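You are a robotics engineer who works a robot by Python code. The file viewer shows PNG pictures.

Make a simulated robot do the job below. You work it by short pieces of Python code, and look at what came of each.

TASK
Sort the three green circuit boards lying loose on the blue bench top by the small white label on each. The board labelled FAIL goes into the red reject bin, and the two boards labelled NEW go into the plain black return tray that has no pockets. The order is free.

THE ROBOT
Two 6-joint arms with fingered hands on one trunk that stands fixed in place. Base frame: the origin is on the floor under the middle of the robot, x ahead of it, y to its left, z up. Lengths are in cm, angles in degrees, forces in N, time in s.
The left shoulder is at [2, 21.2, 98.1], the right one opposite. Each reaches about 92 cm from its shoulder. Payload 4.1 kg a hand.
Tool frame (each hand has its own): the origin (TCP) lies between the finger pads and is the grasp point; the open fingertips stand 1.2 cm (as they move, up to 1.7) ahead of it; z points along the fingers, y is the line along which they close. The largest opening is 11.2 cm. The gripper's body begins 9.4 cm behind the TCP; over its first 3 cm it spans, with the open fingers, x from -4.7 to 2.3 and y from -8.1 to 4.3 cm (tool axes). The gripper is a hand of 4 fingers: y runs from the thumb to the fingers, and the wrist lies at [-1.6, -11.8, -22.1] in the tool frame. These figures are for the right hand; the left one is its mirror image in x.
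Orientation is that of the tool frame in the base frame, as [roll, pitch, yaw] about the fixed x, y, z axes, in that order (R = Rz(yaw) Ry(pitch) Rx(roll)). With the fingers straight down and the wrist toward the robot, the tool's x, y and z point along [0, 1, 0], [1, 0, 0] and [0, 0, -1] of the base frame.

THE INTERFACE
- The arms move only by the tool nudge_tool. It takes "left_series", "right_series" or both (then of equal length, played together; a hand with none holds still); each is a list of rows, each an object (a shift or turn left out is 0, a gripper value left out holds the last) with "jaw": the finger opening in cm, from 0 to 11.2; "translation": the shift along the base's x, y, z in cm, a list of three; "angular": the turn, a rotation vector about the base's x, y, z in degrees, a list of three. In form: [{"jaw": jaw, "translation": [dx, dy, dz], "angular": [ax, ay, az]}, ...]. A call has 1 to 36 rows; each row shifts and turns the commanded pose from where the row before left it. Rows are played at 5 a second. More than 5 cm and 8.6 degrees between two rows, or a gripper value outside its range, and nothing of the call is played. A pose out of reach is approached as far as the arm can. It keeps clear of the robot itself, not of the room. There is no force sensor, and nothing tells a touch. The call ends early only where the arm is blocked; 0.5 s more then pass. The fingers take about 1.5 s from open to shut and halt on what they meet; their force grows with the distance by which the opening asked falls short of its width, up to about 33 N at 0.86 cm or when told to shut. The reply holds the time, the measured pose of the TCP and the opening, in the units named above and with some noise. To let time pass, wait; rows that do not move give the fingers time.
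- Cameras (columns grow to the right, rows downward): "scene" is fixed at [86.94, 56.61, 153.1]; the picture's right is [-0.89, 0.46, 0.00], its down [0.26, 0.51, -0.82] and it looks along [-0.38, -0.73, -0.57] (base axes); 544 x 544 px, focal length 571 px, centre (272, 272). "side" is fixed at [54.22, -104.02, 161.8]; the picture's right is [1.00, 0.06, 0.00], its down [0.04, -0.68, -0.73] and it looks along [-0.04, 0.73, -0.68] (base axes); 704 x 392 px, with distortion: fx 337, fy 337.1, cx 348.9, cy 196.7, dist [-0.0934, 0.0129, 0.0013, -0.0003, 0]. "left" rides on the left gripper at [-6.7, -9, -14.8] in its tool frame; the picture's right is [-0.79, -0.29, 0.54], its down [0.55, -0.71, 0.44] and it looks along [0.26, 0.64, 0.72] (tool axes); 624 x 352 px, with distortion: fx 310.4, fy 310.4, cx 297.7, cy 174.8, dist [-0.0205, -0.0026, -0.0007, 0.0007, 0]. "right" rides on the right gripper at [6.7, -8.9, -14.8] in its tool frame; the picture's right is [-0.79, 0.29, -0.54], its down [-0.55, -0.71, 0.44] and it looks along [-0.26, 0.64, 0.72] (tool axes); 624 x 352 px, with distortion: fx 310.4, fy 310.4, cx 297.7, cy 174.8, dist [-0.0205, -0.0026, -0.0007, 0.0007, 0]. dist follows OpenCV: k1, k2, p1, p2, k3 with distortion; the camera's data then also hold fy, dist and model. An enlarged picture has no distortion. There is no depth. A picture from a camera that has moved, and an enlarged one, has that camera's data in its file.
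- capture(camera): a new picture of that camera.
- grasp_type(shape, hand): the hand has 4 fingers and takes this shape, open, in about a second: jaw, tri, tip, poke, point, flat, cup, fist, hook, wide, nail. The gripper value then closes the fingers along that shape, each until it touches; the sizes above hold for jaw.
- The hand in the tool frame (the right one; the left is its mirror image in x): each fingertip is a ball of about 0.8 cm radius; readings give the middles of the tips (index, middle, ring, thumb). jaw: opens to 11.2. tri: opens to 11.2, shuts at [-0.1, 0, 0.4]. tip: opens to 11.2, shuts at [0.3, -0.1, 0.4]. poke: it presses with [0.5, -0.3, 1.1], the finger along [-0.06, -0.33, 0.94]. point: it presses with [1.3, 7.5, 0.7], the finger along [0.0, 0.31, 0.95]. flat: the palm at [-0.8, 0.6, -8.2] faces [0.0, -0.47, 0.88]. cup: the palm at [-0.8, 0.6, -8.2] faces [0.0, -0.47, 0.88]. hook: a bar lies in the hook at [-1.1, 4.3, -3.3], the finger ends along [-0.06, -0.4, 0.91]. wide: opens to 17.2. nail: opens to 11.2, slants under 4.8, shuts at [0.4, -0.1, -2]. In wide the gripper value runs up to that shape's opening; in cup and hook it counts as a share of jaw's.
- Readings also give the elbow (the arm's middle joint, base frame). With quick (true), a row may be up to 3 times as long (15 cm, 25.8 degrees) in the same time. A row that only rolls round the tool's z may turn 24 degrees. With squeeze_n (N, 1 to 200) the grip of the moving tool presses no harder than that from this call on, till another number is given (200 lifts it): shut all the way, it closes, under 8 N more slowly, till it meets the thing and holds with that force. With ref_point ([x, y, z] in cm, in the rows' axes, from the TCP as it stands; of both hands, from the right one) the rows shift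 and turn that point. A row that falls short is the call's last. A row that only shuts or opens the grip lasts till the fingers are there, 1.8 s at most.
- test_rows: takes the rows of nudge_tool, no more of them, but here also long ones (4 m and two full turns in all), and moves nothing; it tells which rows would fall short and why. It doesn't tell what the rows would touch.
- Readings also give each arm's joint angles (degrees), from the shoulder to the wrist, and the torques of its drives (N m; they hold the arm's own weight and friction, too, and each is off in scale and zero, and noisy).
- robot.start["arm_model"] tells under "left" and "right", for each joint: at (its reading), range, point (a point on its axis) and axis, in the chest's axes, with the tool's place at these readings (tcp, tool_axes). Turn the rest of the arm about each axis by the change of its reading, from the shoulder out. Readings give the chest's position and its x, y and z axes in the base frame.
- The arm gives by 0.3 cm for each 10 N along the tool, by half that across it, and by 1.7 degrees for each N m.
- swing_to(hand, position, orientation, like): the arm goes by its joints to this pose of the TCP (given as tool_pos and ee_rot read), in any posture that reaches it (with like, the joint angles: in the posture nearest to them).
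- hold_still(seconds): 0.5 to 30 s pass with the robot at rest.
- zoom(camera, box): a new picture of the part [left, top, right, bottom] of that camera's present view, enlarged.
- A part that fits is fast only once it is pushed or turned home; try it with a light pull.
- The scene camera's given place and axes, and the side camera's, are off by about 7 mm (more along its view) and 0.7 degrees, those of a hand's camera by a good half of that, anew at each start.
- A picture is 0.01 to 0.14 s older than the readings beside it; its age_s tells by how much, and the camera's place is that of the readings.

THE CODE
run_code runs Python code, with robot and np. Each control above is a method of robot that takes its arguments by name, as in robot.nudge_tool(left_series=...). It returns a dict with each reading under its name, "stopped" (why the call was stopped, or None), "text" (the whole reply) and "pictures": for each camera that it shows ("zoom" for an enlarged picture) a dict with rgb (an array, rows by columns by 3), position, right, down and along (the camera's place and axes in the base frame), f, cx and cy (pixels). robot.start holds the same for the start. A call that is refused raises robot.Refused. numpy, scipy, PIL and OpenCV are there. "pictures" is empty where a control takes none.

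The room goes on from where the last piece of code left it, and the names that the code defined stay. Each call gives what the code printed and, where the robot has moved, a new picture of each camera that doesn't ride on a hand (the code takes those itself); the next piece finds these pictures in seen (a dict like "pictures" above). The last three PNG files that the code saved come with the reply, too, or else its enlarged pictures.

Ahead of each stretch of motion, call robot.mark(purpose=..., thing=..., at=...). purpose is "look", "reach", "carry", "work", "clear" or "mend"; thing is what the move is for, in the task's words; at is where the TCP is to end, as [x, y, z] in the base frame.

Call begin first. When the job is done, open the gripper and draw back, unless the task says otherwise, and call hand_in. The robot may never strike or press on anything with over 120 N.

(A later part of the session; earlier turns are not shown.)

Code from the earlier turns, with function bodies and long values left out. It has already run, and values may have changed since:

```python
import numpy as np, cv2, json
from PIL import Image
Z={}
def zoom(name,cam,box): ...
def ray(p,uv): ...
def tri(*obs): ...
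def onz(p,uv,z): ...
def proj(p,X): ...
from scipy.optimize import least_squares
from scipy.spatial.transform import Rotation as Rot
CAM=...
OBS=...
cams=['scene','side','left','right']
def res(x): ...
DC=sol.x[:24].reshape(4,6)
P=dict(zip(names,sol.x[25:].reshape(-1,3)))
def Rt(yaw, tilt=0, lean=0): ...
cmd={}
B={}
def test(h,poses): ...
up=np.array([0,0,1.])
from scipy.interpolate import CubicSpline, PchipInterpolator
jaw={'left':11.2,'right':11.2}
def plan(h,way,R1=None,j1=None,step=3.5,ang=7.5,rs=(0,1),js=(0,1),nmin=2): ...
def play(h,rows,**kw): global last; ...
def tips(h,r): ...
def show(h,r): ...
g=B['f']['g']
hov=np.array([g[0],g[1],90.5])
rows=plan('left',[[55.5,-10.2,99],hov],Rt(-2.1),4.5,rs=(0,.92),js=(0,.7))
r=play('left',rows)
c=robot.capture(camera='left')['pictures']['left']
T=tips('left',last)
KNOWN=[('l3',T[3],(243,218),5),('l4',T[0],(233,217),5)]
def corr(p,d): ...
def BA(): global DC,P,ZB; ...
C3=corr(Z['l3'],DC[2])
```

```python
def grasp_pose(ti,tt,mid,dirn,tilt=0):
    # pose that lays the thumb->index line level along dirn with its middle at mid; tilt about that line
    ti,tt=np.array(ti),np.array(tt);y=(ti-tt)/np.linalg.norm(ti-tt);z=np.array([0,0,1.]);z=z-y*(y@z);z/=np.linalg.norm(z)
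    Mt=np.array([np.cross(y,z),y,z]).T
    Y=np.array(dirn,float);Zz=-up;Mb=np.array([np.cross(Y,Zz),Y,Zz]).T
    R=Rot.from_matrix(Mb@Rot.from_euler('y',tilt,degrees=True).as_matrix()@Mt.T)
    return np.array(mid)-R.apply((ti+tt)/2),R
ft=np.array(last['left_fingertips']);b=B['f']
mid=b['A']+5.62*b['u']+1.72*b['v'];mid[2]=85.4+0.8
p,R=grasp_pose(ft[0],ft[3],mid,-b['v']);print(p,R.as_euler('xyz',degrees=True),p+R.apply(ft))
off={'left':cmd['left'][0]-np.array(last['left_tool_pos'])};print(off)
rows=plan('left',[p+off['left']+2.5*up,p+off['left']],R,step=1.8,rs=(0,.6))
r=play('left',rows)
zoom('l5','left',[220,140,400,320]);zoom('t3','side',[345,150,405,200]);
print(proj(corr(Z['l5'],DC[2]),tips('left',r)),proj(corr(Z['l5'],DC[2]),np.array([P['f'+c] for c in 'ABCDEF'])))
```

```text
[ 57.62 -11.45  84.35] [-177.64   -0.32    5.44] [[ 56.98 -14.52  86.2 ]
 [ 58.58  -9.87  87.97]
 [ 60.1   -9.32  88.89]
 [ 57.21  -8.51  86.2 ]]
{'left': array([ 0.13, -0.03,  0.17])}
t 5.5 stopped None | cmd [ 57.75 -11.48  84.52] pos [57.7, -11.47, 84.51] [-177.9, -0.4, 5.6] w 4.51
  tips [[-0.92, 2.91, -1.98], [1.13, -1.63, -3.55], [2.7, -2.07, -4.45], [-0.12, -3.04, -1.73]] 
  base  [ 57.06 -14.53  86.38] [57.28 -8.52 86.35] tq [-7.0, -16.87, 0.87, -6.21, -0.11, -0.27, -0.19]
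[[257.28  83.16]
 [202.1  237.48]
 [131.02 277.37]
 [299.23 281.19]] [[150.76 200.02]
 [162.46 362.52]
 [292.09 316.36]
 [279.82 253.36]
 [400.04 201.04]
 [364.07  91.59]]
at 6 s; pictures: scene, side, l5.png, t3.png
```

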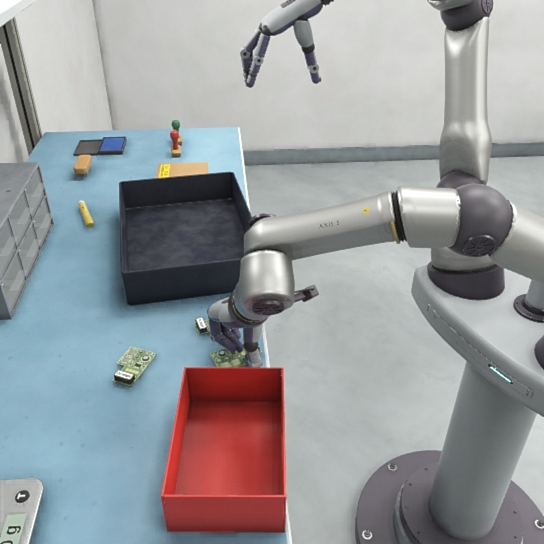

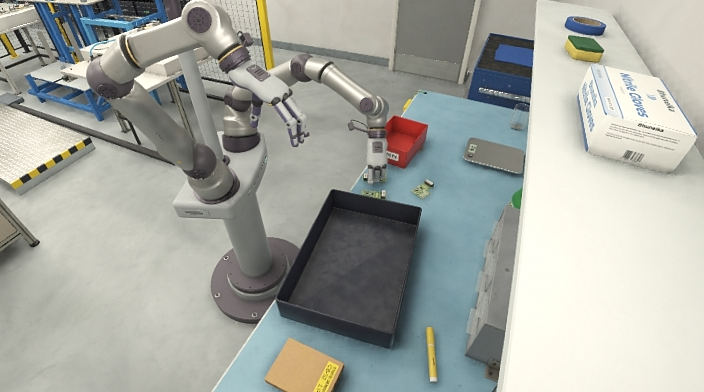

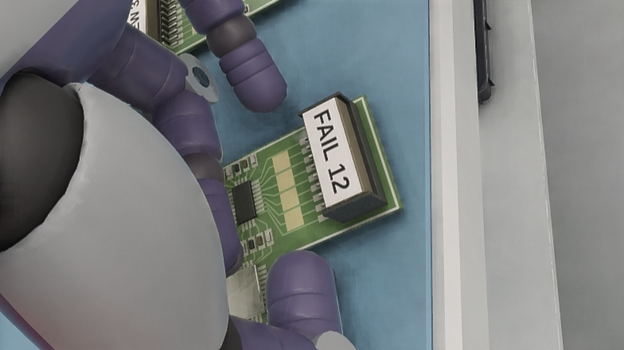

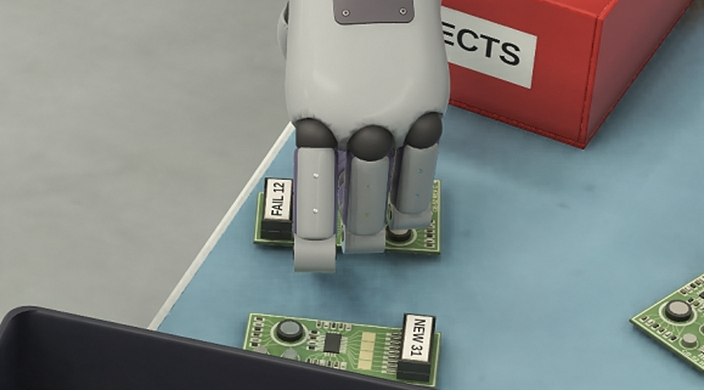

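```python
CAM['l5']='left';OBS['fE']['l5']=(401,208);OBS['fF']['l5']=(362,97);OBS['flab']['l5']=(332,152)
BA()
b=B['f'];T=tips('left',last);print((T-b['A'])@np.array([b['u'],b['v'],up]).T)
```

```text
[[-0.06  0.08  0.06  0.34  0.04 -0.44]
 [ 0.06 -0.04  0.79 -0.05  0.23  0.25]
 [-0.1  -0.19  0.24 -0.15 -0.27  0.11]
 [ 0.41  0.11 -0.19  0.07  0.16  0.  ]] zb 85.2788212655595 +- 0.1570038935316879 rms 0.4418441204184781
32 [ 76.12 -14.97  85.27] 42.3 sd [0.1  0.12 0.16] [[0.02, 5.18], [4.6, 5.14], [4.6, 3.46], [8.37, 3.45], [8.34, -0.0]]
f [ 57.07 -11.48  85.27] 177.8 sd [0.07 0.08 0.16] [[0.01, 5.08], [4.53, 5.15], [4.53, 3.46], [8.32, 3.44], [8.3, -0.0]]
31 [ 59.69 -20.28  85.27] -6.0 sd [0.08 0.1  0.16] [[0.03, 5.15], [4.55, 5.15], [4.67, 3.46], [8.34, 3.47], [8.32, -0.0]]
[[ 5.55 -1.32  1.1 ]
 [ 4.13  3.39  2.85]
 [ 2.64  4.01  3.78]
 [ 5.56  4.69  1.08]]
at 6 s; pictures: none, as the robot has not moved
```

```python
r=play('left',[{'translation':[-0.03,0,-0.35]},{'translation':[-0.02,0,-0.25]}])
zoom('l6','left',[220,140,400,320])
print(proj(corr(Z['l6'],DC[2]),np.array([P['f'+c] for c in 'EF'])))
```

```text
t 6.2 stopped None | cmd [ 57.7  -11.48  83.92] pos [57.72, -11.47, 83.97] [-177.9, -0.6, 5.6] w 4.51
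  tips [[-0.92, 2.91, -1.98], [1.13, -1.63, -3.55], [2.7, -2.07, -4.45], [-0.12, -3.04, -1.73]] 
  base  [ 57.08 -14.53  85.83] [57.29 -8.52 85.81] tq [-5.61, -15.57, 0.72, -5.9, -0.24, -0.2, -0.22]
[[394.19 194.4 ]
 [356.97  82.19]]
at 6 s; pictures: scene, side, l6.png
```

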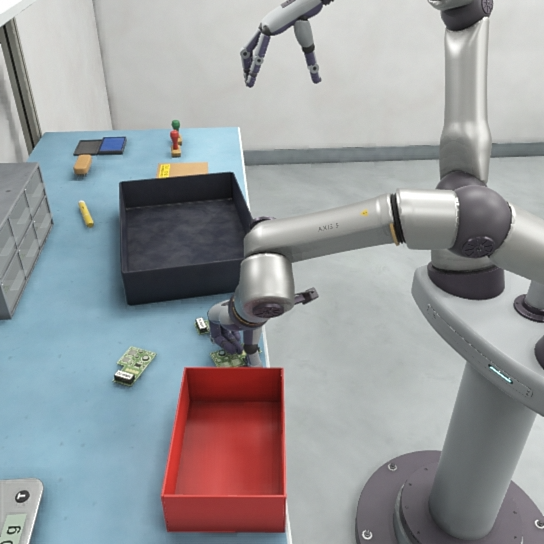

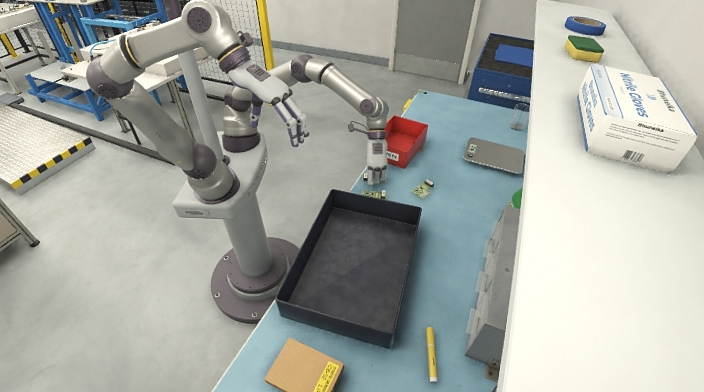

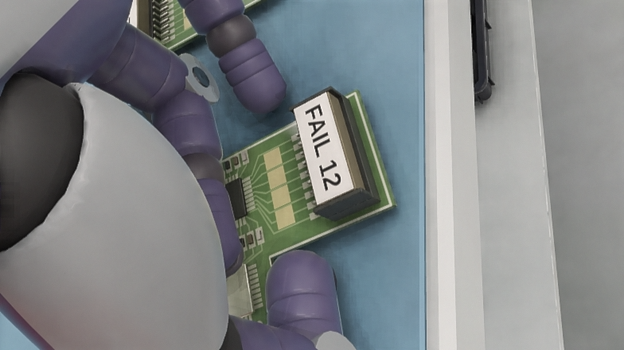

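```python
for i in range(4):
    rr=robot.zoom(camera='left',box=[220,140,400,320]);z=rr['pictures']['zoom']
    print(z['position'],z['age_s'],proj(corr(z,DC[2]),np.array([P['f'+c] for c in 'EF'])).ravel(),[k for k in rr if 'left' in k])
print(Z['l5']['position'],Z['l5']['along'].tolist(),Z['l6']['position'],Z['l6']['along'].tolist(),proj(corr(Z['l5'],DC[2]),np.array([P['f'+c] for c in 'EF'])).ravel())
print(rr['text'])
zoom('l7','left',[265,140,355,230]);zoom('s7','scene',[205,300,295,390]);zoom('t7','side',[345,150,405,200]);
```

```text
[50.15 -3.72 99.02] 0.034 [394.19 194.4  356.97  82.19] []
[50.15 -3.72 99.02] 0.034 [394.19 194.4  356.97  82.19] []
[50.15 -3.72 99.02] 0.034 [394.19 194.4  356.97  82.19] []
[50.15 -3.72 99.02] 0.034 [394.19 194.4  356.97  82.19] []
[50.03 -3.76 99.67] [0.3212, -0.5866, -0.7435] [50.15 -3.72 99.02] [0.3228, -0.586, -0.7433] [400.21 204.71 363.31  94.61]
1.93 times; it has an f, cx and cy of its own
at 6 s; pictures: l7.png, s7.png, t7.png
```

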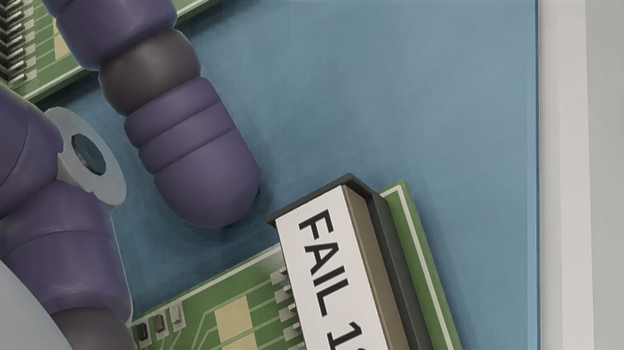

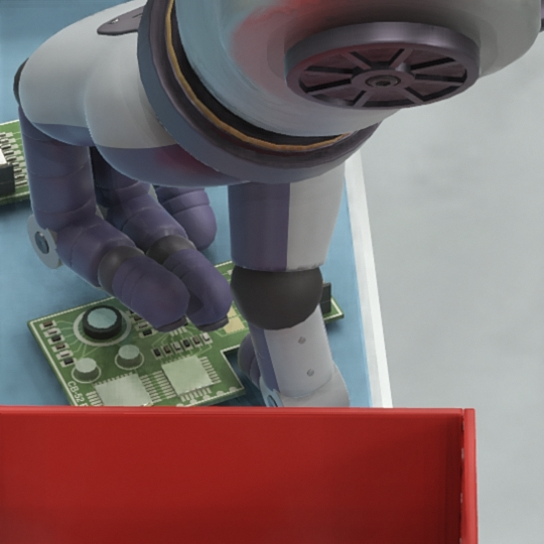

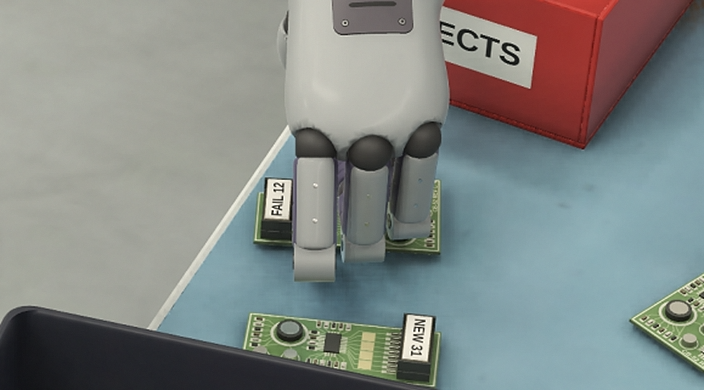

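```python
r=play('left',[{'translation':[0,0,-0.2]}])
zoom('l8','left',[265,140,355,230]);zoom('t8','side',[345,150,405,200]);
def shift(a,b,box):
    l,t,r_,bt=box
    A=cv2.cvtColor(a['rgb'],cv2.COLOR_RGB2GRAY).astype(np.float32)[t:bt,l:r_];Bq=cv2.cvtColor(b['rgb'],cv2.COLOR_RGB2GRAY).astype(np.float32)[t:bt,l:r_]
    M=np.eye(2,3,dtype=np.float32);cv2.findTransformECC(A,Bq,M,cv2.MOTION_TRANSLATION);return M[:,2]
print(shift(Z['t3'],Z['t7'],(298,20,430,230)),shift(Z['t7'],Z['t8'],(298,20,430,230)))
```

```text
t 6.8 stopped None | cmd [ 57.7  -11.48  83.72] pos [57.74, -11.52, 83.97] [-177.9, -0.6, 5.6] w 4.47
  tips [[-0.92, 2.91, -1.98], [1.13, -1.63, -3.55], [2.7, -2.07, -4.45], [-0.12, -3.04, -1.73]] 
  base  [ 57.1  -14.58  85.83] [57.31 -8.57 85.81] tq [-5.38, -13.78, 1.22, -5.57, -0.43, -0.24, -0.23]
[-0.56  9.91] [0.39 0.47]
at 7 s; pictures: scene, side, l8.png, t8.png
```

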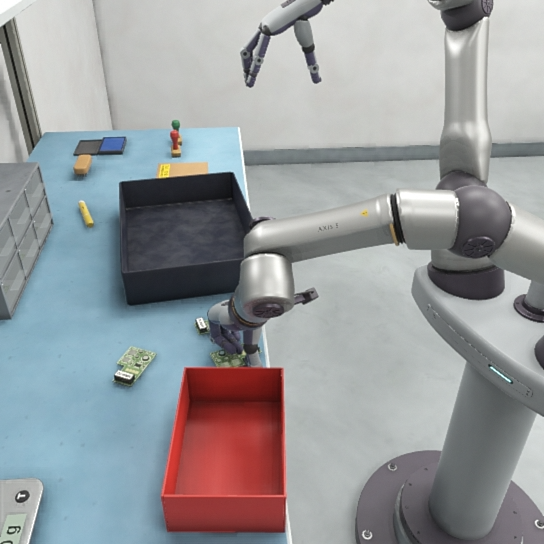

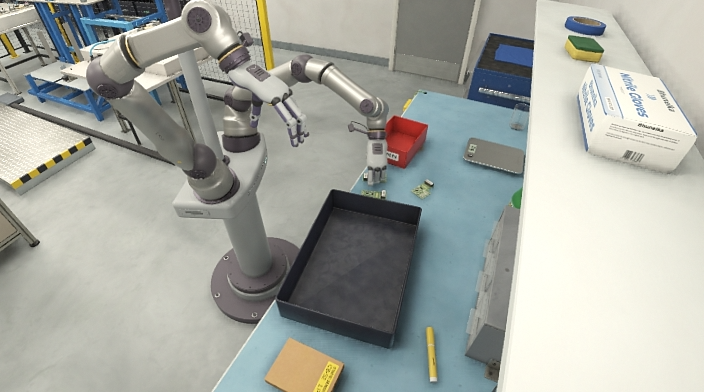

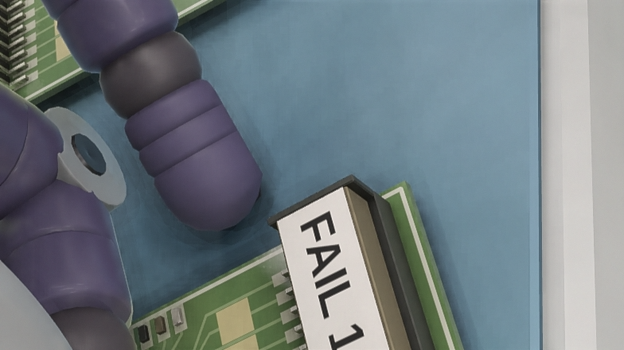

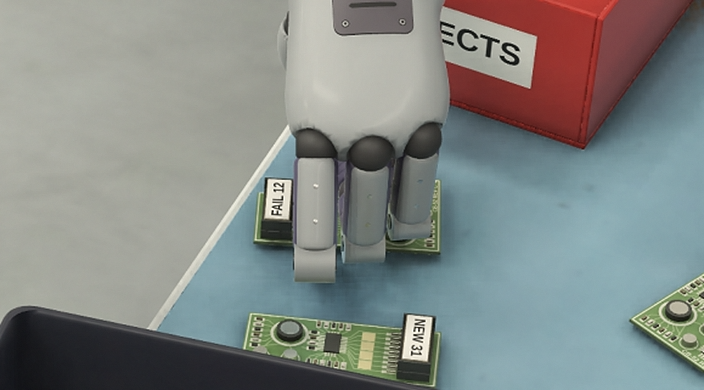

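```python
r=play('left',[{'jaw':0}],squeeze_n=5)
zoom('l9','left',[220,140,400,320]);zoom('s9','scene',[195,300,285,390]);
```

```text
t 7.5 stopped None | cmd [ 57.7  -11.48  83.72] pos [57.75, -11.62, 83.83] [-178.0, -0.6, 5.6] w 3.28
  tips [[-0.92, 2.16, -1.97], [1.13, -1.63, -3.55], [2.7, -2.07, -4.45], [-0.13, -2.41, -1.98]] 
  base  [ 57.03 -13.93  85.71] [57.37 -9.31 85.89] tq [-5.03, -14.91, 1.02, -5.09, -0.56, 0.02, -0.27]
at 7 s; pictures: scene, side, l9.png, s9.png
```

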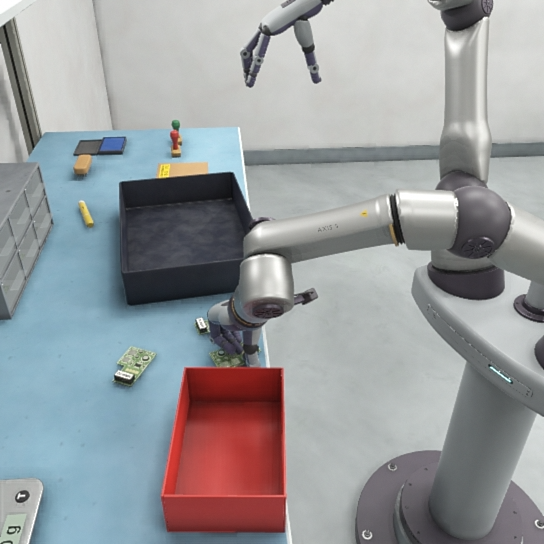

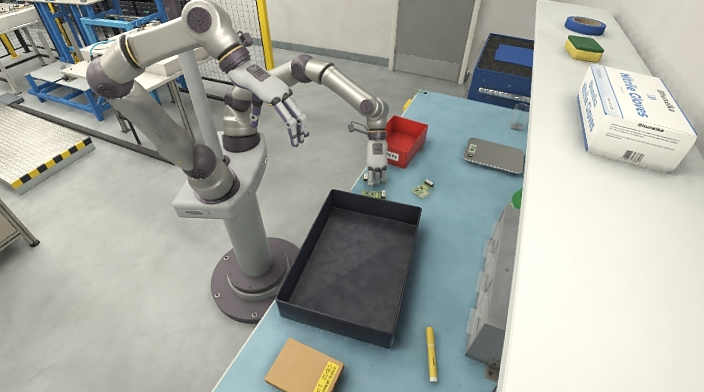

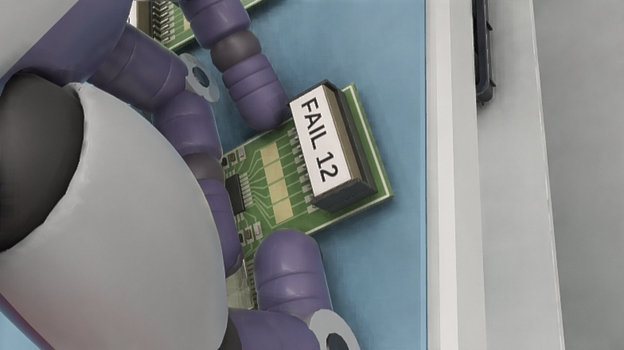

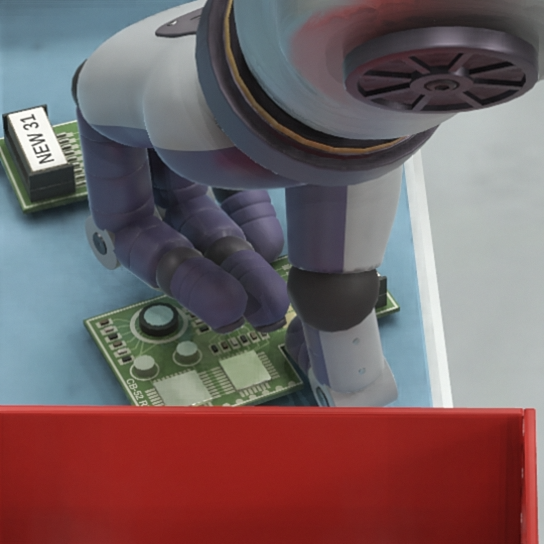

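```python
robot.mark(purpose='carry',thing='board labelled FAIL',at=[67.5,7.0,84.4])
r=play('left',[{'translation':[0,0,d]} for d in(0.5,0.8,0.8,0.8)])
zoom('l10','left',[220,140,400,320]);zoom('s10','scene',[195,290,285,380]);zoom('t10','side',[345,150,405,200]);
```

```text
t 8.7 stopped None | cmd [ 57.7  -11.48  86.62] pos [57.82, -11.75, 86.7] [-177.8, -0.5, 5.4] w 2.91
  tips [[-0.92, 2.16, -1.97], [1.14, -1.95, -4.97], [2.68, -2.48, -6.04], [-0.13, -2.18, -1.99]] 
  base  [ 57.1  -14.06  88.58] [57.47 -9.67 88.77] tq [-6.99, -16.84, 1.19, -7.23, -0.15, -0.12, -0.12]
at 9 s; pictures: scene, side, l10.png, s10.png, t10.png
```

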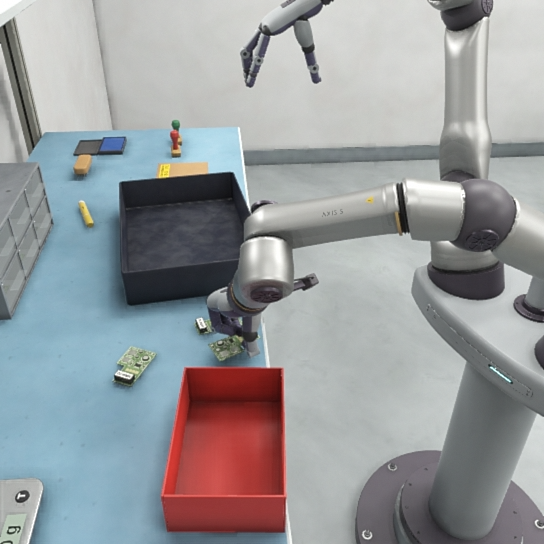

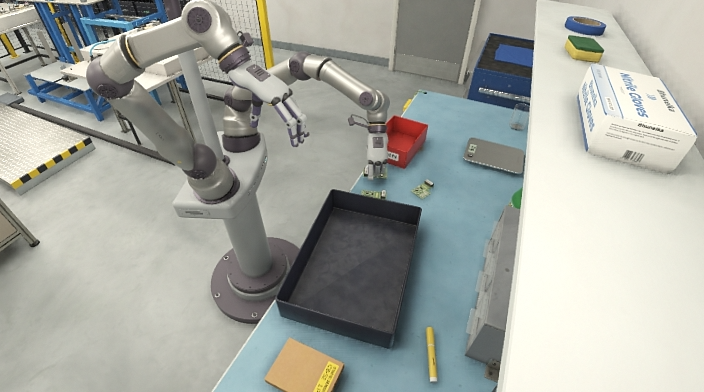

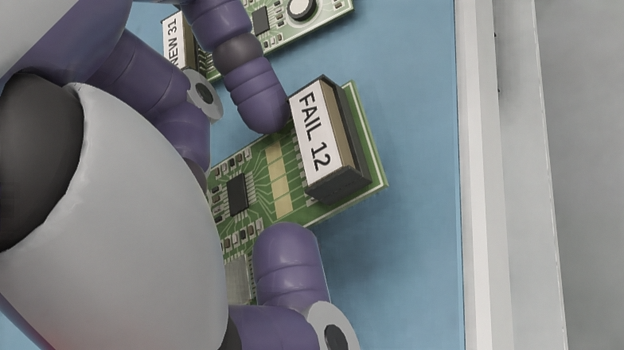

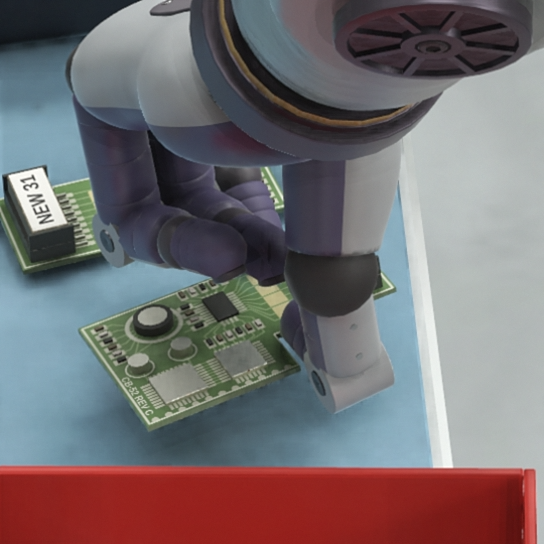

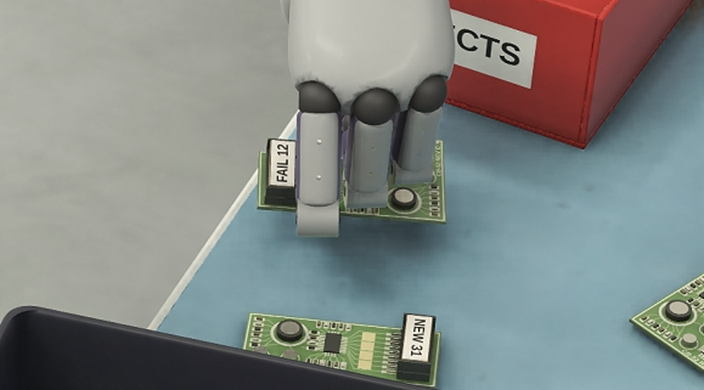

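```python
def cz(k,c): return corr(Z[k],DC[cams.index(c)])
S,Tt,L=cz('s10','scene'),cz('t10','side'),cz('l10','left')
Rn=Rot.from_euler('xyz',last['left_ee_rot'],degrees=True);pn=np.array(last['left_tool_pos'])
H={}
for n,o in dict(A=[(S,(80,329)),(Tt,(446,222))],B=[(S,(149,430)),(Tt,(442,141))],E=[(S,(396,290)),(L,(387,184))],F=[(Tt,(258,207)),(L,(352,81))]).items():
    X,e=tri(*o);H[n]=Rn.inv().apply(X-pn);print(n,X,np.round(e,2),H[n])
for n in('bin1','bin2','bin3','bin4'):print(P[n])
bc=np.mean([P['bin%d'%i] for i in(1,2,3,4)],0);ba=(P['bin3']+P['bin4']-P['bin1']-P['bin2']);ba[2]=0;print(np.linalg.norm(ba)/2);ba/=np.linalg.norm(ba);bcx=np.array([ba[1],-ba[0],0])
print(bc,ba)
print('ring knuckle',*tri((S,(120,243)),(Tt,(415,180))),Rn.inv().apply(tri((S,(120,243)),(Tt,(415,180)))[0]-pn))
hand=np.array([[-2.4,7,-4],[0,7,-4],[2.4,6.5,-5],[5.2,6,-6],[5.2,6,-9],[-1.4,-7.3,-4],[1.4,-7.3,-4],[-2.6,-7.3,-9],[2.6,-7.3,-9]]+list(H.values()))
for yaw,t in((5,0),(-5,6),(-10,6),(-10,10),(-15,10)):
    R=Rt(yaw,t);q=R.apply(hand)@np.array([ba,bcx]).T
    p=bc-1.6*ba-bcx*(q[:,1].max()+q[:,1].min())/2;p[2]=84.2
    qq=q+(p-bc)@np.array([ba,bcx]).T
    print(yaw,t,p,qq.min(0),qq.max(0),'board z',(p+R.apply(np.array(list(H.values()))))[:,2],np.linalg.norm(p+R.apply([1.6,-11.8,-22.1])-[2,21.2,98.1]),test('left',[(cmd['left'][0]+8*up,cmd['left'][1]),(p+10*up,R),(p,R)]).split('\n')[0])
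```

```text
A [ 62.75 -13.62  87.2 ] [0.01 0.01] [ 4.73  2.31 -0.55]
B [62.74 -8.46 87.69] [0.04 0.04] [ 5.21 -2.85 -0.83]
E [ 54.42 -10.2   88.05] [0.02 0.02] [-3.22 -1.92 -1.3 ]
F [ 54.44 -13.62  87.71] [0.01 0.01] [-3.53  1.5  -1.1 ]
[69.66 -5.05 92.19]
[56.46  1.72 92.24]
[66.38 21.02 92.14]
[79.64 14.39 92.34]
21.778974052158034
[68.04  8.02 92.23] [0.46 0.89 0.  ]
ring knuckle [ 61.25 -13.83  89.67] [np.float64(0.038655341826245915), np.float64(0.03865534182625672)] [ 3.25  2.28 -3.03]
5 0 [66.64  6.94 84.2 ] [-8.8  -6.84] [5.96 6.84] board z [84.75 85.03 85.5  85.3 ] 65.75661352901294 left hand would fall short: row 2, 3 (row 2: the arm is stretched; short by 5.1 cm and 0.0 degrees; another posture of the arm reaches the last pose)
-5 6 [67.1  6.7 84.2] [-9.14 -6.25] [5.78 6.25] board z [85.24 85.57 85.16 84.92] 65.98948754576588 left hand would fall short: row 2, 3 (row 2: the arm is stretched; short by 5.8 cm and 3.0 degrees; another posture of the arm reaches the last pose)
-10 6 [67.04  6.73 84.2 ] [-9.12 -5.82] [5.86 5.82] board z [85.24 85.57 85.16 84.92] 66.95086690663474 left hand would fall short: row 2, 3 (row 2: the arm is stretched; short by 7.8 cm and 6.0 degrees; no clear posture reaches the last pose from here; it does with the tool turned by [9.0, -12.0, 1.0] degrees about the base axes)
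-10 10 [67.5  6.5 84.2] [-9.19 -5.88] [5.67 5.88] board z [85.56 85.92 84.93 84.66] 65.87727954716226 left hand would fall short: row 2, 3 (row 2: the arm is stretched; short by 5.2 cm and 5.0 degrees; another posture of the arm reaches the last pose)
-15 10 [67.45  6.53 84.2 ] [-9.09 -5.41] [5.75 5.41] board z [85.56 85.92 84.93 84.66] 66.86848301277433 left hand would fall short: row 2, 3 (row 2: the arm is stretched; short by 7.6 cm and 9.0 degrees; no clear posture reaches the last pose from here; it does with the tool turned by [7.0, -13.0, 2.0] degrees about the base axes)
at 9 s; pictures: scene, side
```

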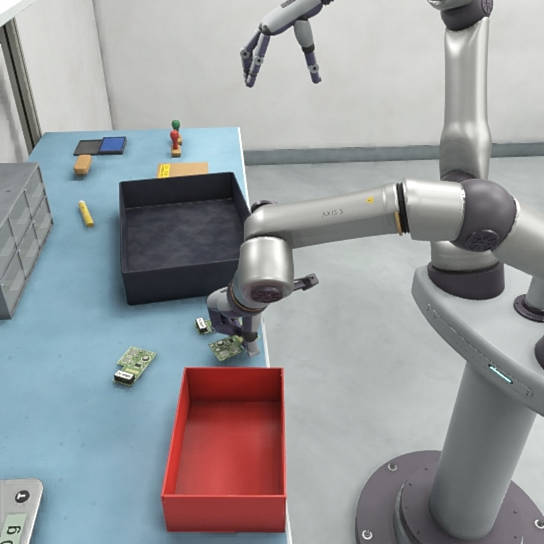

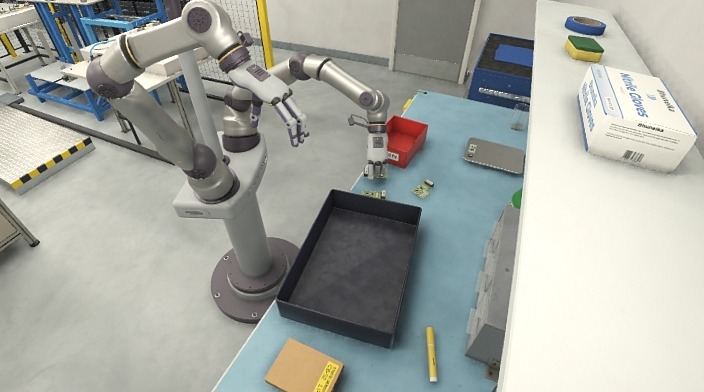

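```python
def fk(h,q):
    m=robot.start['arm_model'][h];R=np.eye(3);t=np.zeros(3);pts=[]
    for i in range(7):
        a=np.array(m['axis'][i]);p=np.array(m['point'][i]);pts.append(R@p+t+[0,0,98.1])
        if np.linalg.norm(a)<.5: continue
        Ri=Rot.from_rotvec(a/np.linalg.norm(a)*np.radians(q[i]-m['at'][i])).as_matrix()
        t=t+R@(p-Ri@p);R=R@Ri
    return R@np.array(m['tcp'])+t+[0,0,98.1],Rot.from_matrix(R@np.array(m['tool_axes']).T),np.array(pts)
def ik(h,p,R,q0):
    m=robot.start['arm_model'][h];idx=[0,1,3,4,5,6];rg=np.array(m['range'])[idx]
    def f(x):
        q=np.zeros(7);q[idx]=x;a,b,_=fk(h,q);return np.r_[a-p,20*(b*R.inv()).as_rotvec()]
    s=least_squares(f,np.clip(np.array(q0)[idx],rg[:,0]+.1,rg[:,1]-.1),bounds=(rg[:,0],rg[:,1]));q=np.zeros(7);q[idx]=s.x
    return q,np.linalg.norm(s.fun)
ql=last['left_joint angles'];print(ql,fk('left',ql)[0],last['left_tool_pos'],last['left_elbow'])
for e in(2,10,15,20,25,30,40,50):
    q=np.array(ql);q[3]=e;a,b,pts=fk('left',q);print(e,np.linalg.norm(pts[5]-pts[1]),b.inv().apply(pts[5]-a),b.inv().apply(pts[6]-a))
```

```text
[-29.1, 63.0, 0.0, 53.8, 13.6, 53.7, -63.4] [ 57.7  -11.65  86.58] [57.82, -11.75, 86.7] [32.6, 10.17, 116.62]
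2 65.67782797613357 [  1.65 -11.83 -22.14] [  1.65  -7.61 -16.55]
10 65.83287957229724 [  1.65 -11.83 -22.14] [  1.65  -7.61 -16.55]
15 65.77150487509937 [  1.65 -11.83 -22.14] [  1.65  -7.61 -16.55]
20 65.58848168063984 [  1.65 -11.83 -22.14] [  1.65  -7.61 -16.55]
25 65.28418823307176 [  1.65 -11.83 -22.14] [  1.65  -7.61 -16.55]
30 64.85925414423079 [  1.65 -11.83 -22.14] [  1.65  -7.61 -16.55]
40 63.65123838182023 [  1.65 -11.83 -22.14] [  1.65  -7.61 -16.55]
50 61.97449312622991 [  1.65 -11.83 -22.14] [  1.65  -7.61 -16.55]
at 9 s; pictures: none, as the robot has not moved
```

```python
c=robot.capture(camera='left')['pictures']['left'];Z['Lh2']=c
def grid(k,cam,pts,name,sc=1):
    C=cz(k,cam);im=cv2.resize(Z[k]['rgb'],None,fx=sc,fy=sc,interpolation=cv2.INTER_CUBIC).copy()
    for lab,X in pts:
        u=(proj(C,X)[0]+.5)*sc
        cv2.circle(im,(int(u[0]),int(u[1])),2,(255,255,0),-1);cv2.putText(im,lab,(int(u[0])+3,int(u[1])-3),0,.35,(255,255,0),1)
    Image.fromarray(im).save(name)
Lc=cz('Lh2','left')
zoom('s11','scene',[190,270,290,370]);zoom('t11','side',[335,125,425,200])
Image.fromarray(c['rgb']).resize((1248,704),Image.LANCZOS).save('Lh2.png')
```

```text
at 9 s; pictures: s11.png, t11.png, Lh2.png
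```

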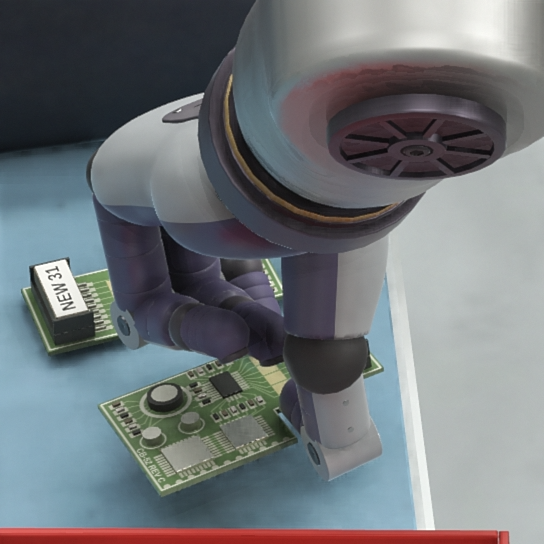

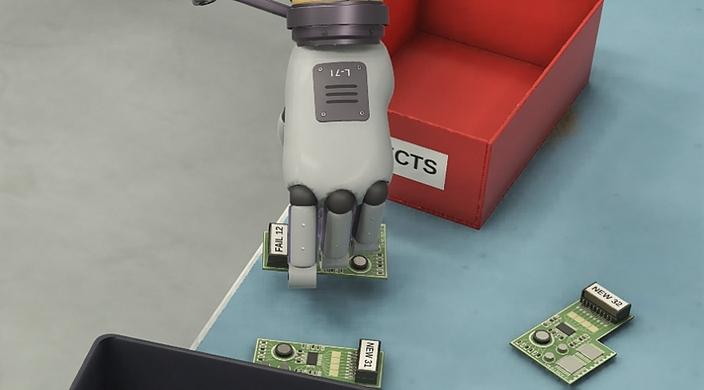

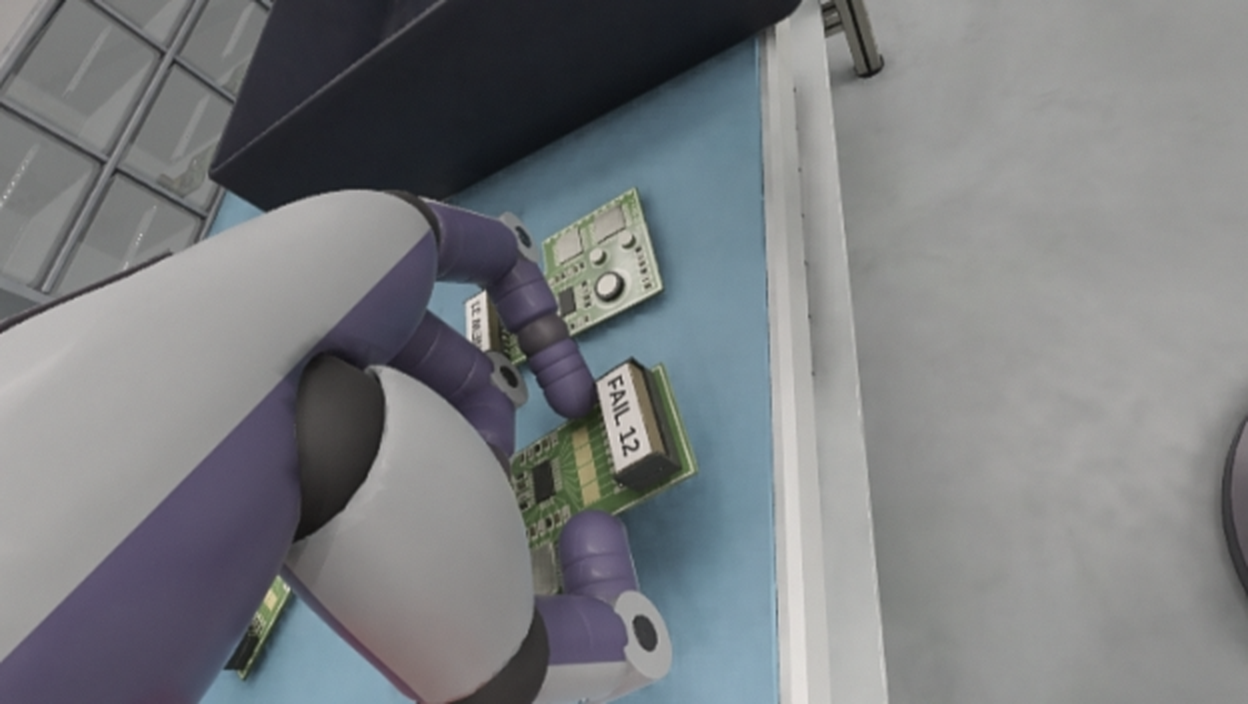

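```python
S,Tt=cz('s11','scene'),cz('t11','side')
def tl(*o):
    X,e=tri(*o);return Rn.inv().apply(X-pn),np.round(e,2)
print('index PIP side',tl((Lc,(261.5,117.5)),(Tt,(288,276))))
print('middle PIP side',tl((Lc,(253.5,186.5)),(Tt,(323,258))))
print('ring PIP outer side',tl((S,(123,327)),(Tt,(378,241))))
print('ring MCP',tl((S,(105,178)),(Tt,(376,195))))
print('thumb IP centre',tl((Lc,(312,318)),(S,(346,451))))
print('thumb MCP centre',tl((Lc,(250,335)),(S,(326,355))))
```

```text
index PIP side (array([-2.28,  5.82, -4.25]), array([0.04, 0.04]))
middle PIP side (array([ 0.24,  2.84, -3.01]), array([0.03, 0.03]))
ring PIP outer side (array([ 3.91,  1.92, -3.55]), array([0.04, 0.04]))
ring MCP (array([ 3.43,  3.11, -8.36]), array([0.09, 0.09]))
thumb IP centre (array([-0.12, -4.65, -1.44]), array([0.07, 0.07]))
thumb MCP centre (array([ 0.52, -5.2 , -5.54]), array([0.24, 0.24]))
at 9 s; pictures: none, as the robot has not moved
```

```python
sph=np.array([[-1.3,6.2,-4.25,1.1],[1.15,3.8,-3,1.1],[3.1,2.9,-3.5,1.1],[3.5,3.1,-8.4,1.4],[-1.2,3.3,-8.7,1.4],[-.1,-5.8,-3.3,1.2],[.3,-5.9,-7.5,1.4]]+[list(v)+[0] for v in H.values()])
def margin(p,R):
    q=(p+R.apply(sph[:,:3])-bc)@np.array([ba,bcx]).T
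    return min((10.6-np.abs(q[:,0])-sph[:,3]).min(),(7.15-np.abs(q[:,1])-sph[:,3]).min())
def reach(h,p,R):
    s=1 if h=='left' else -1
    return np.linalg.norm(p+R.apply([1.65*s,-11.83,-22.14])-[2,21.19*s,98.1])
for yaw in(0,5,10,15,20):
  for t in(5,8,11):
    R=Rt(yaw,t,3);best=(-9,)
    for a in np.arange(-4,1,.25):
        for c in np.arange(-3,2,.25):
            p=bc+a*ba+c*bcx;p[2]=84.3
            if reach('left',p+9.2*up,R)<65.0:
                m=margin(p,R)
                if m>best[0]:best=(round(m,2),p.copy(),round(reach('left',p,R),1),(p+R.apply(np.array(list(H.values()))))[:,2])
    print(yaw,t,best)
```

```text
0 5 (np.float64(0.3), array([64.56,  6.72, 84.3 ]), np.float64(63.0), array([85.14, 85.73, 85.42, 85.  ]))
0 8 (np.float64(0.96), array([65.79,  6.93, 84.3 ]), np.float64(63.0), array([85.38, 86.  , 85.24, 84.81]))
0 11 (np.float64(1.62), array([67.02,  7.14, 84.3 ]), np.float64(63.0), array([85.62, 86.26, 85.06, 84.62]))
5 5 (np.float64(0.75), array([65.45,  6.82, 84.3 ]), np.float64(62.9), array([85.14, 85.73, 85.42, 85.  ]))
5 8 (np.float64(1.4), array([66.68,  7.03, 84.3 ]), np.float64(63.0), array([85.38, 86.  , 85.24, 84.81]))
5 11 (np.float64(1.81), array([67.92,  7.8 , 84.3 ]), np.float64(63.0), array([85.62, 86.26, 85.06, 84.62]))
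10 5 (np.float64(1.15), array([66.34,  6.36, 84.3 ]), np.float64(63.0), array([85.14, 85.73, 85.42, 85.  ]))
10 8 (np.float64(1.76), array([67.58,  7.13, 84.3 ]), np.float64(63.0), array([85.38, 86.  , 85.24, 84.81]))
10 11 (np.float64(1.73), array([67.69,  6.79, 84.3 ]), np.float64(62.0), array([85.62, 86.26, 85.06, 84.62]))
15 5 (np.float64(1.53), array([66.9 ,  6.36, 84.3 ]), np.float64(62.6), array([85.14, 85.73, 85.42, 85.  ]))
15 8 (np.float64(1.47), array([68.38,  8.69, 84.3 ]), np.float64(62.8), array([85.38, 86.  , 85.24, 84.81]))
15 11 (np.float64(1.49), array([68.82,  8.46, 84.3 ]), np.float64(62.2), array([85.62, 86.26, 85.06, 84.62]))
20 5 (np.float64(1.27), array([68.27,  8.47, 84.3 ]), np.float64(63.0), array([85.14, 85.73, 85.42, 85.  ]))
20 8 (np.float64(1.33), array([67.23,  5.91, 84.3 ]), np.float64(61.1), array([85.38, 86.  , 85.24, 84.81]))
20 11 (np.float64(1.39), array([67.45,  5.79, 84.3 ]), np.float64(60.2), array([85.62, 86.26, 85.06, 84.62]))
at 9 s; pictures: none, as the robot has not moved
```

```python
Sb=cz('s_bin','scene')
n0=(P['bin1']+P['bin2'])/2+0.1*ba
for uv in((171,146),(300,147),(431,147)):
    o,d=ray(Sb,uv);print(o+d*((n0-o)@ba)/(d@ba))
def boxclear(pts,cen,ax,ha,hc,top):
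    cx=np.array([ax[1],-ax[0],0]);q=(pts[:,:3]-cen)@np.array([ax,cx]).T
    da,dc=np.abs(q[:,0])-ha,np.abs(q[:,1])-hc
    dw=np.where((da<0)&(dc<0),np.minimum(-da,-dc),np.hypot(np.maximum(da,0),np.maximum(dc,0)))
    return (np.hypot(dw,np.maximum(pts[:,2]-top,0))-pts[:,3]-0.12).min()
tc=np.mean([P['tr%d'%i] for i in(1,2,3,4)],0);ta=P['tr1']+P['tr2']-P['tr3']-P['tr4'];ta[2]=0;tha=np.linalg.norm(ta)/4;ta/=np.linalg.norm(ta);thc=np.linalg.norm(P['tr1']-P['tr2'])/2
print(tc,ta,tha,thc)
def check(h,rows,sph):
    p,R=cmd[h];out=[]
    for w in rows:
        for k in range(3):
            p=p+np.array(w.get('translation',[0,0,0]))/3;R=Rot.from_rotvec(np.radians(w.get('angular',[0,0,0]))/3)*R
            pts=np.c_[p+R.apply(sph[:,:3]),sph[:,3]]
            out.append([*p,boxclear(pts,bc,ba,10.85,7.4,92.3),boxclear(pts,tc,ta,tha,thc,92.8),reach(h,p,R)])
    out=np.array(out);print(len(rows),'rows; min bin',out[:,3].min().round(2),out[out[:,3].argmin(),:3],'min tray',out[:,4].min().round(2),out[out[:,4].argmin(),:3],'max reach',out[:,5].max().round(1))
    print(robot.test_rows(**{h+'_series':rows})['text'].split('\n')[0]);return out
Rb=Rt(12,6,-1);pb=np.array([66.7,6.9,84.3])
print(margin(pb,Rb),(pb+Rb.apply(np.array(list(H.values()))))[:,2],(pb+Rb.apply(np.array(last['left_fingertips'])))[:,2]-.8)
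rows=plan('left',[[58.2,-10.5,91.8],[61,-4,94.4],[65.3,4.3,94.2],[66.55,6.7,91],pb+1.5*up],Rb,step=2.6,rs=(0.1,.6))
o=check('left',rows,sph)
```

```text
[69.52 -4.87 85.05]
[63.2  -1.63 85.02]
[56.78  1.67 85.07]
[ 53.51 -48.8   92.82] [0.24 0.97 0.  ] 19.476954918714643 13.742315989447917
0.8954771545027502 [85.38 85.62 85.23 85.05] [85.4  88.53 89.74 85.43]
17 rows; min bin 1.18 [66.7  6.9 85.8] min tray 10.08 [ 57.71 -11.47  87.03] max reach 63.3
every row is in reach
at 9 s; pictures: scene, side
```

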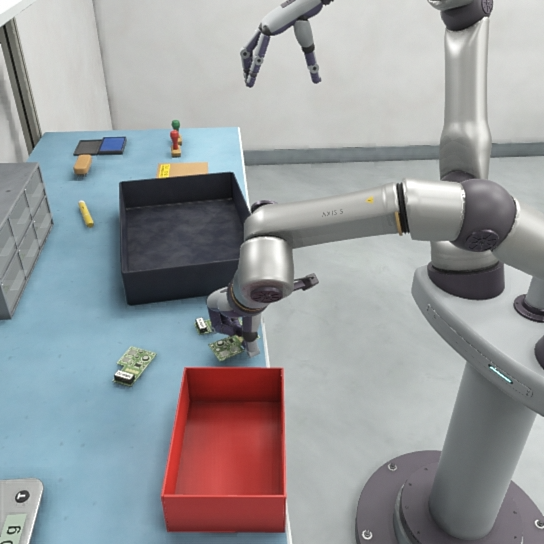

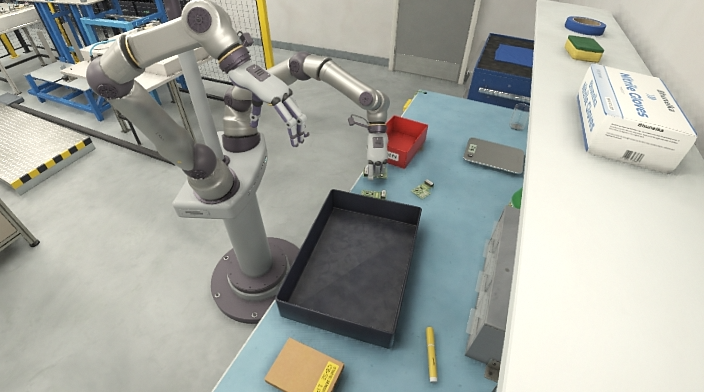

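```python
Rb=Rt(12,5,-1)
best=max(((margin(np.array([x,y,84.3]),Rb),x,y) for x in np.arange(66,68,.1) for y in np.arange(6,8.5,.1) if reach('left',np.array([x,y,93.5]),Rb)<64.3));print(best)
pb=np.array([best[1],best[2],84.3])
robot.mark(purpose='carry',thing='board labelled FAIL',at=[float(x) for x in pb])
rows=plan('left',[[58.2,-10.5,91.8],[61,-4,94.4],pb+[-1.4,-2.6,9.9],pb+[-.1,-.15,6.7],pb+.7*up],Rb,step=2.6,rs=(0.1,.6))
o=check('left',rows,sph)
if o[:,3].min()>1.0:
    r=play('left',rows)
    zoom('l11','left',[180,80,440,340]);zoom('s12','scene',[150,330,320,540]);zoom('t12','side',[355,100,445,175])
```

```text
(np.float64(1.2719200108332491), np.float64(66.59999999999997), np.float64(6.1))
17 rows; min bin 1.4 [66.6  6.1 85. ] min tray 10.08 [ 57.71 -11.47  87.03] max reach 63.7
every row is in reach
t 12.5 stopped None | cmd [66.6  6.1 85. ] pos [66.39, 6.11, 84.94] [179.2, -5.2, 11.9] w 2.87
  tips [[-0.88, 2.05, -2.03], [1.1, -2.01, -5.23], [2.87, -2.26, -6.09], [-0.12, -2.29, -2.0]] 
  base  [65.77  3.91 86.91] [65.62  8.32 86.89] tq [-7.6, -16.77, 0.88, -6.83, 0.03, -0.2, -0.2]
at 12 s; pictures: scene, side, l11.png, s12.png, t12.png
```

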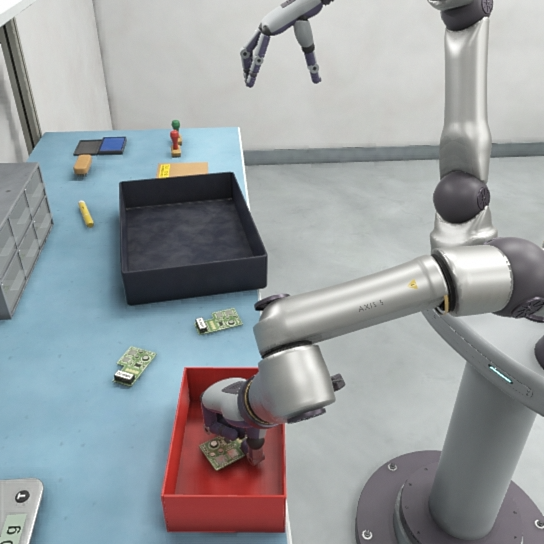

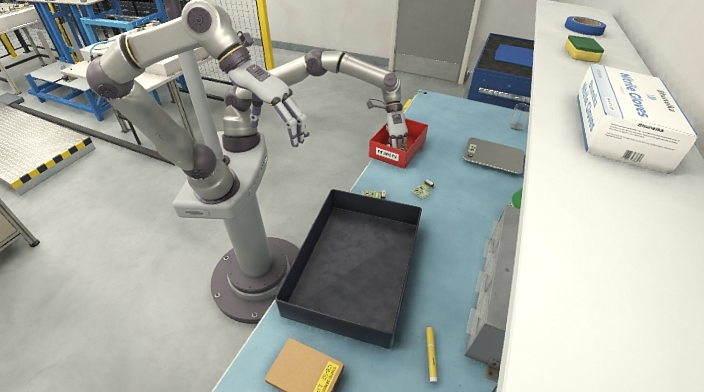

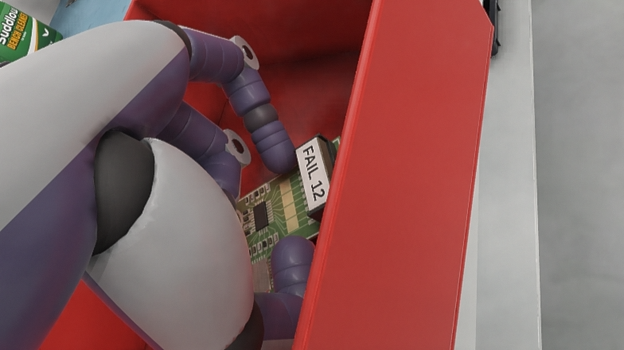

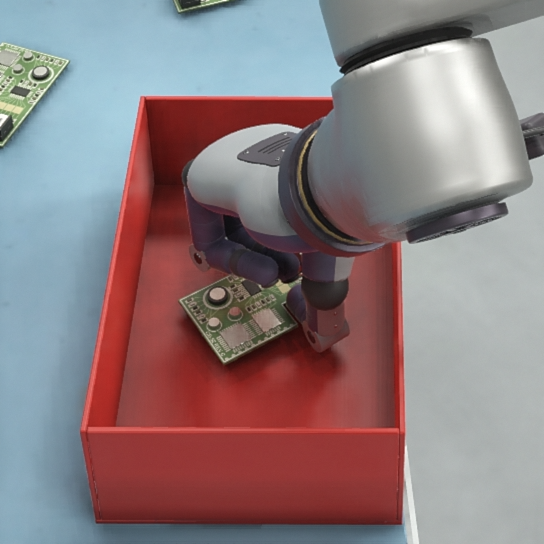

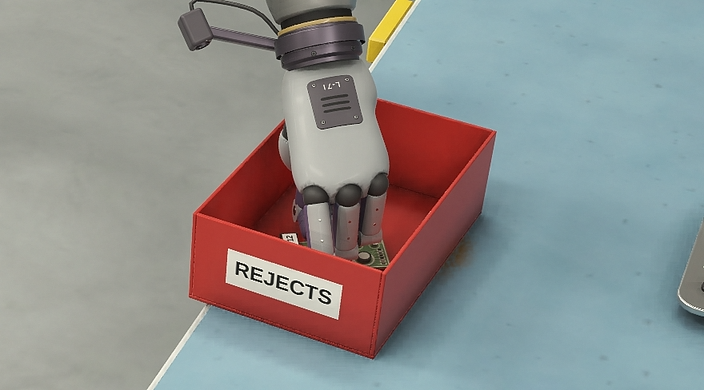

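```python
r=play('left',[{'translation':[0,0,-.4]},{'translation':[0,0,-.25]}])
robot.mark(purpose='clear',thing='board labelled FAIL',at=[50.0,24.0,108.0])
r=play('left',[{'jaw':4.6}])
zoom('l12','left',[180,80,440,340]);zoom('s13','scene',[170,380,300,510]);
```

```text
t 13.2 stopped None | cmd [66.6   6.1  84.35] pos [66.58, 6.14, 84.42] [179.1, -5.2, 11.9] w 2.96
  tips [[-0.86, 2.13, -2.03], [1.1, -2.01, -5.23], [2.87, -2.26, -6.09], [-0.12, -2.29, -2.0]] 
  base  [65.99  3.87 86.4 ] [65.81  8.35 86.36] tq [-6.81, -15.66, 1.24, -6.27, -0.02, -0.16, -0.26]
t 14.5 stopped None | cmd [66.6   6.1  84.35] pos [66.59, 6.09, 84.45] [179.3, -5.2, 12.1] w 4.7
  tips [[-0.92, 3.0, -2.06], [1.13, -1.59, -3.69], [2.65, -2.1, -4.79], [-0.1, -3.16, -1.73]] 
  base  [66.13  2.95 86.45] [65.68  9.15 86.13] tq [-6.44, -15.61, 1.1, -5.55, -0.36, -0.05, -0.17]
at 15 s; pictures: scene, side, l12.png, s13.png
```

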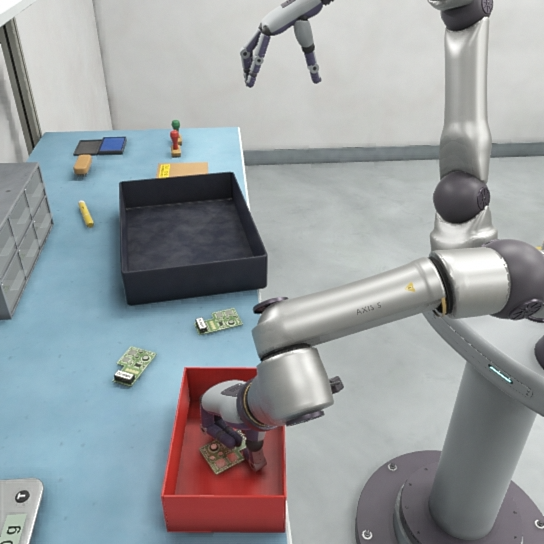

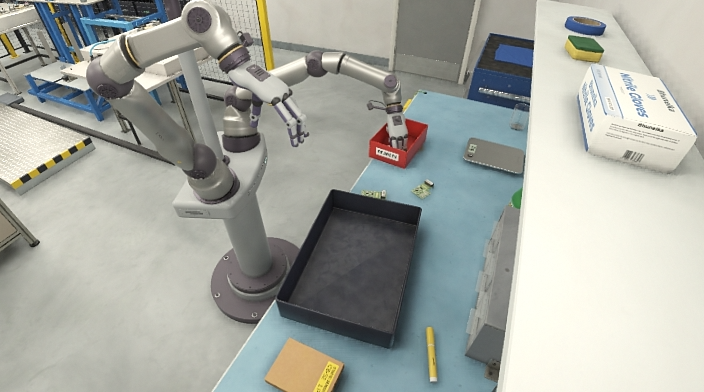

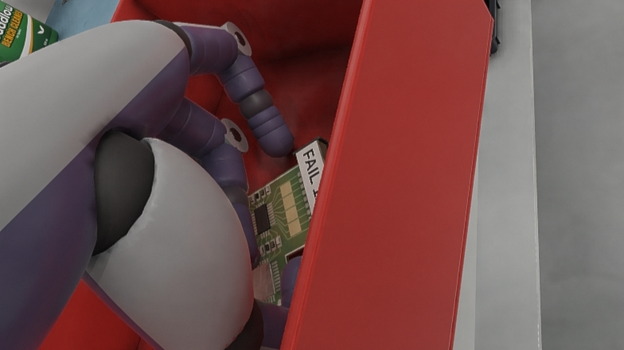

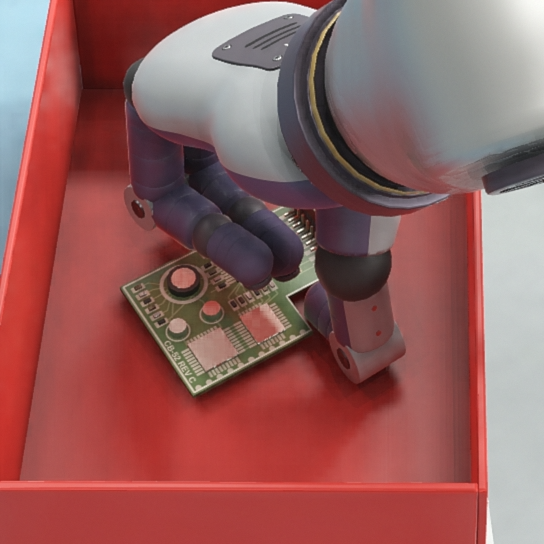

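```python
sph_open=sph[:7].copy()
p0=cmd['left'][0].copy()
robot.mark(purpose='clear',thing='board labelled FAIL',at=[50.0,20.0,104.0])
rows=plan('left',[p0+[0,0,5],p0+[-.8,.2,10.5],[59,11,100],[50,20,104]],Rt(45),11.2,step=3.5,rs=(.35,1),js=(.45,1))
o=check('left',rows,sph_open)
if o[:,3].min()>1.0:
    r=play('left',rows)
    zoom('s14','scene',[130,350,320,540])
```

```text
14 rows; min bin 1.4 [66.6  6.1 84.8] min tray 29.5 [66.6   6.1  88.29] max reach 63.9
every row is in reach
t 17.8 stopped None | cmd [ 50.  20. 104.] pos [49.89, 20.13, 103.86] [179.8, 0.3, 44.9] w 10.54
  tips [[-1.21, 6.07, 0.42], [1.15, -1.64, -3.51], [2.71, -2.21, -4.51], [-0.07, -6.4, 0.23]] 
  base  [ 53.32  14.97 103.47] [ 45.32  24.61 103.61] tq [-4.12, -8.78, 1.05, -6.91, -0.38, -0.4, -0.11]
at 18 s; pictures: scene, side, s14.png
```

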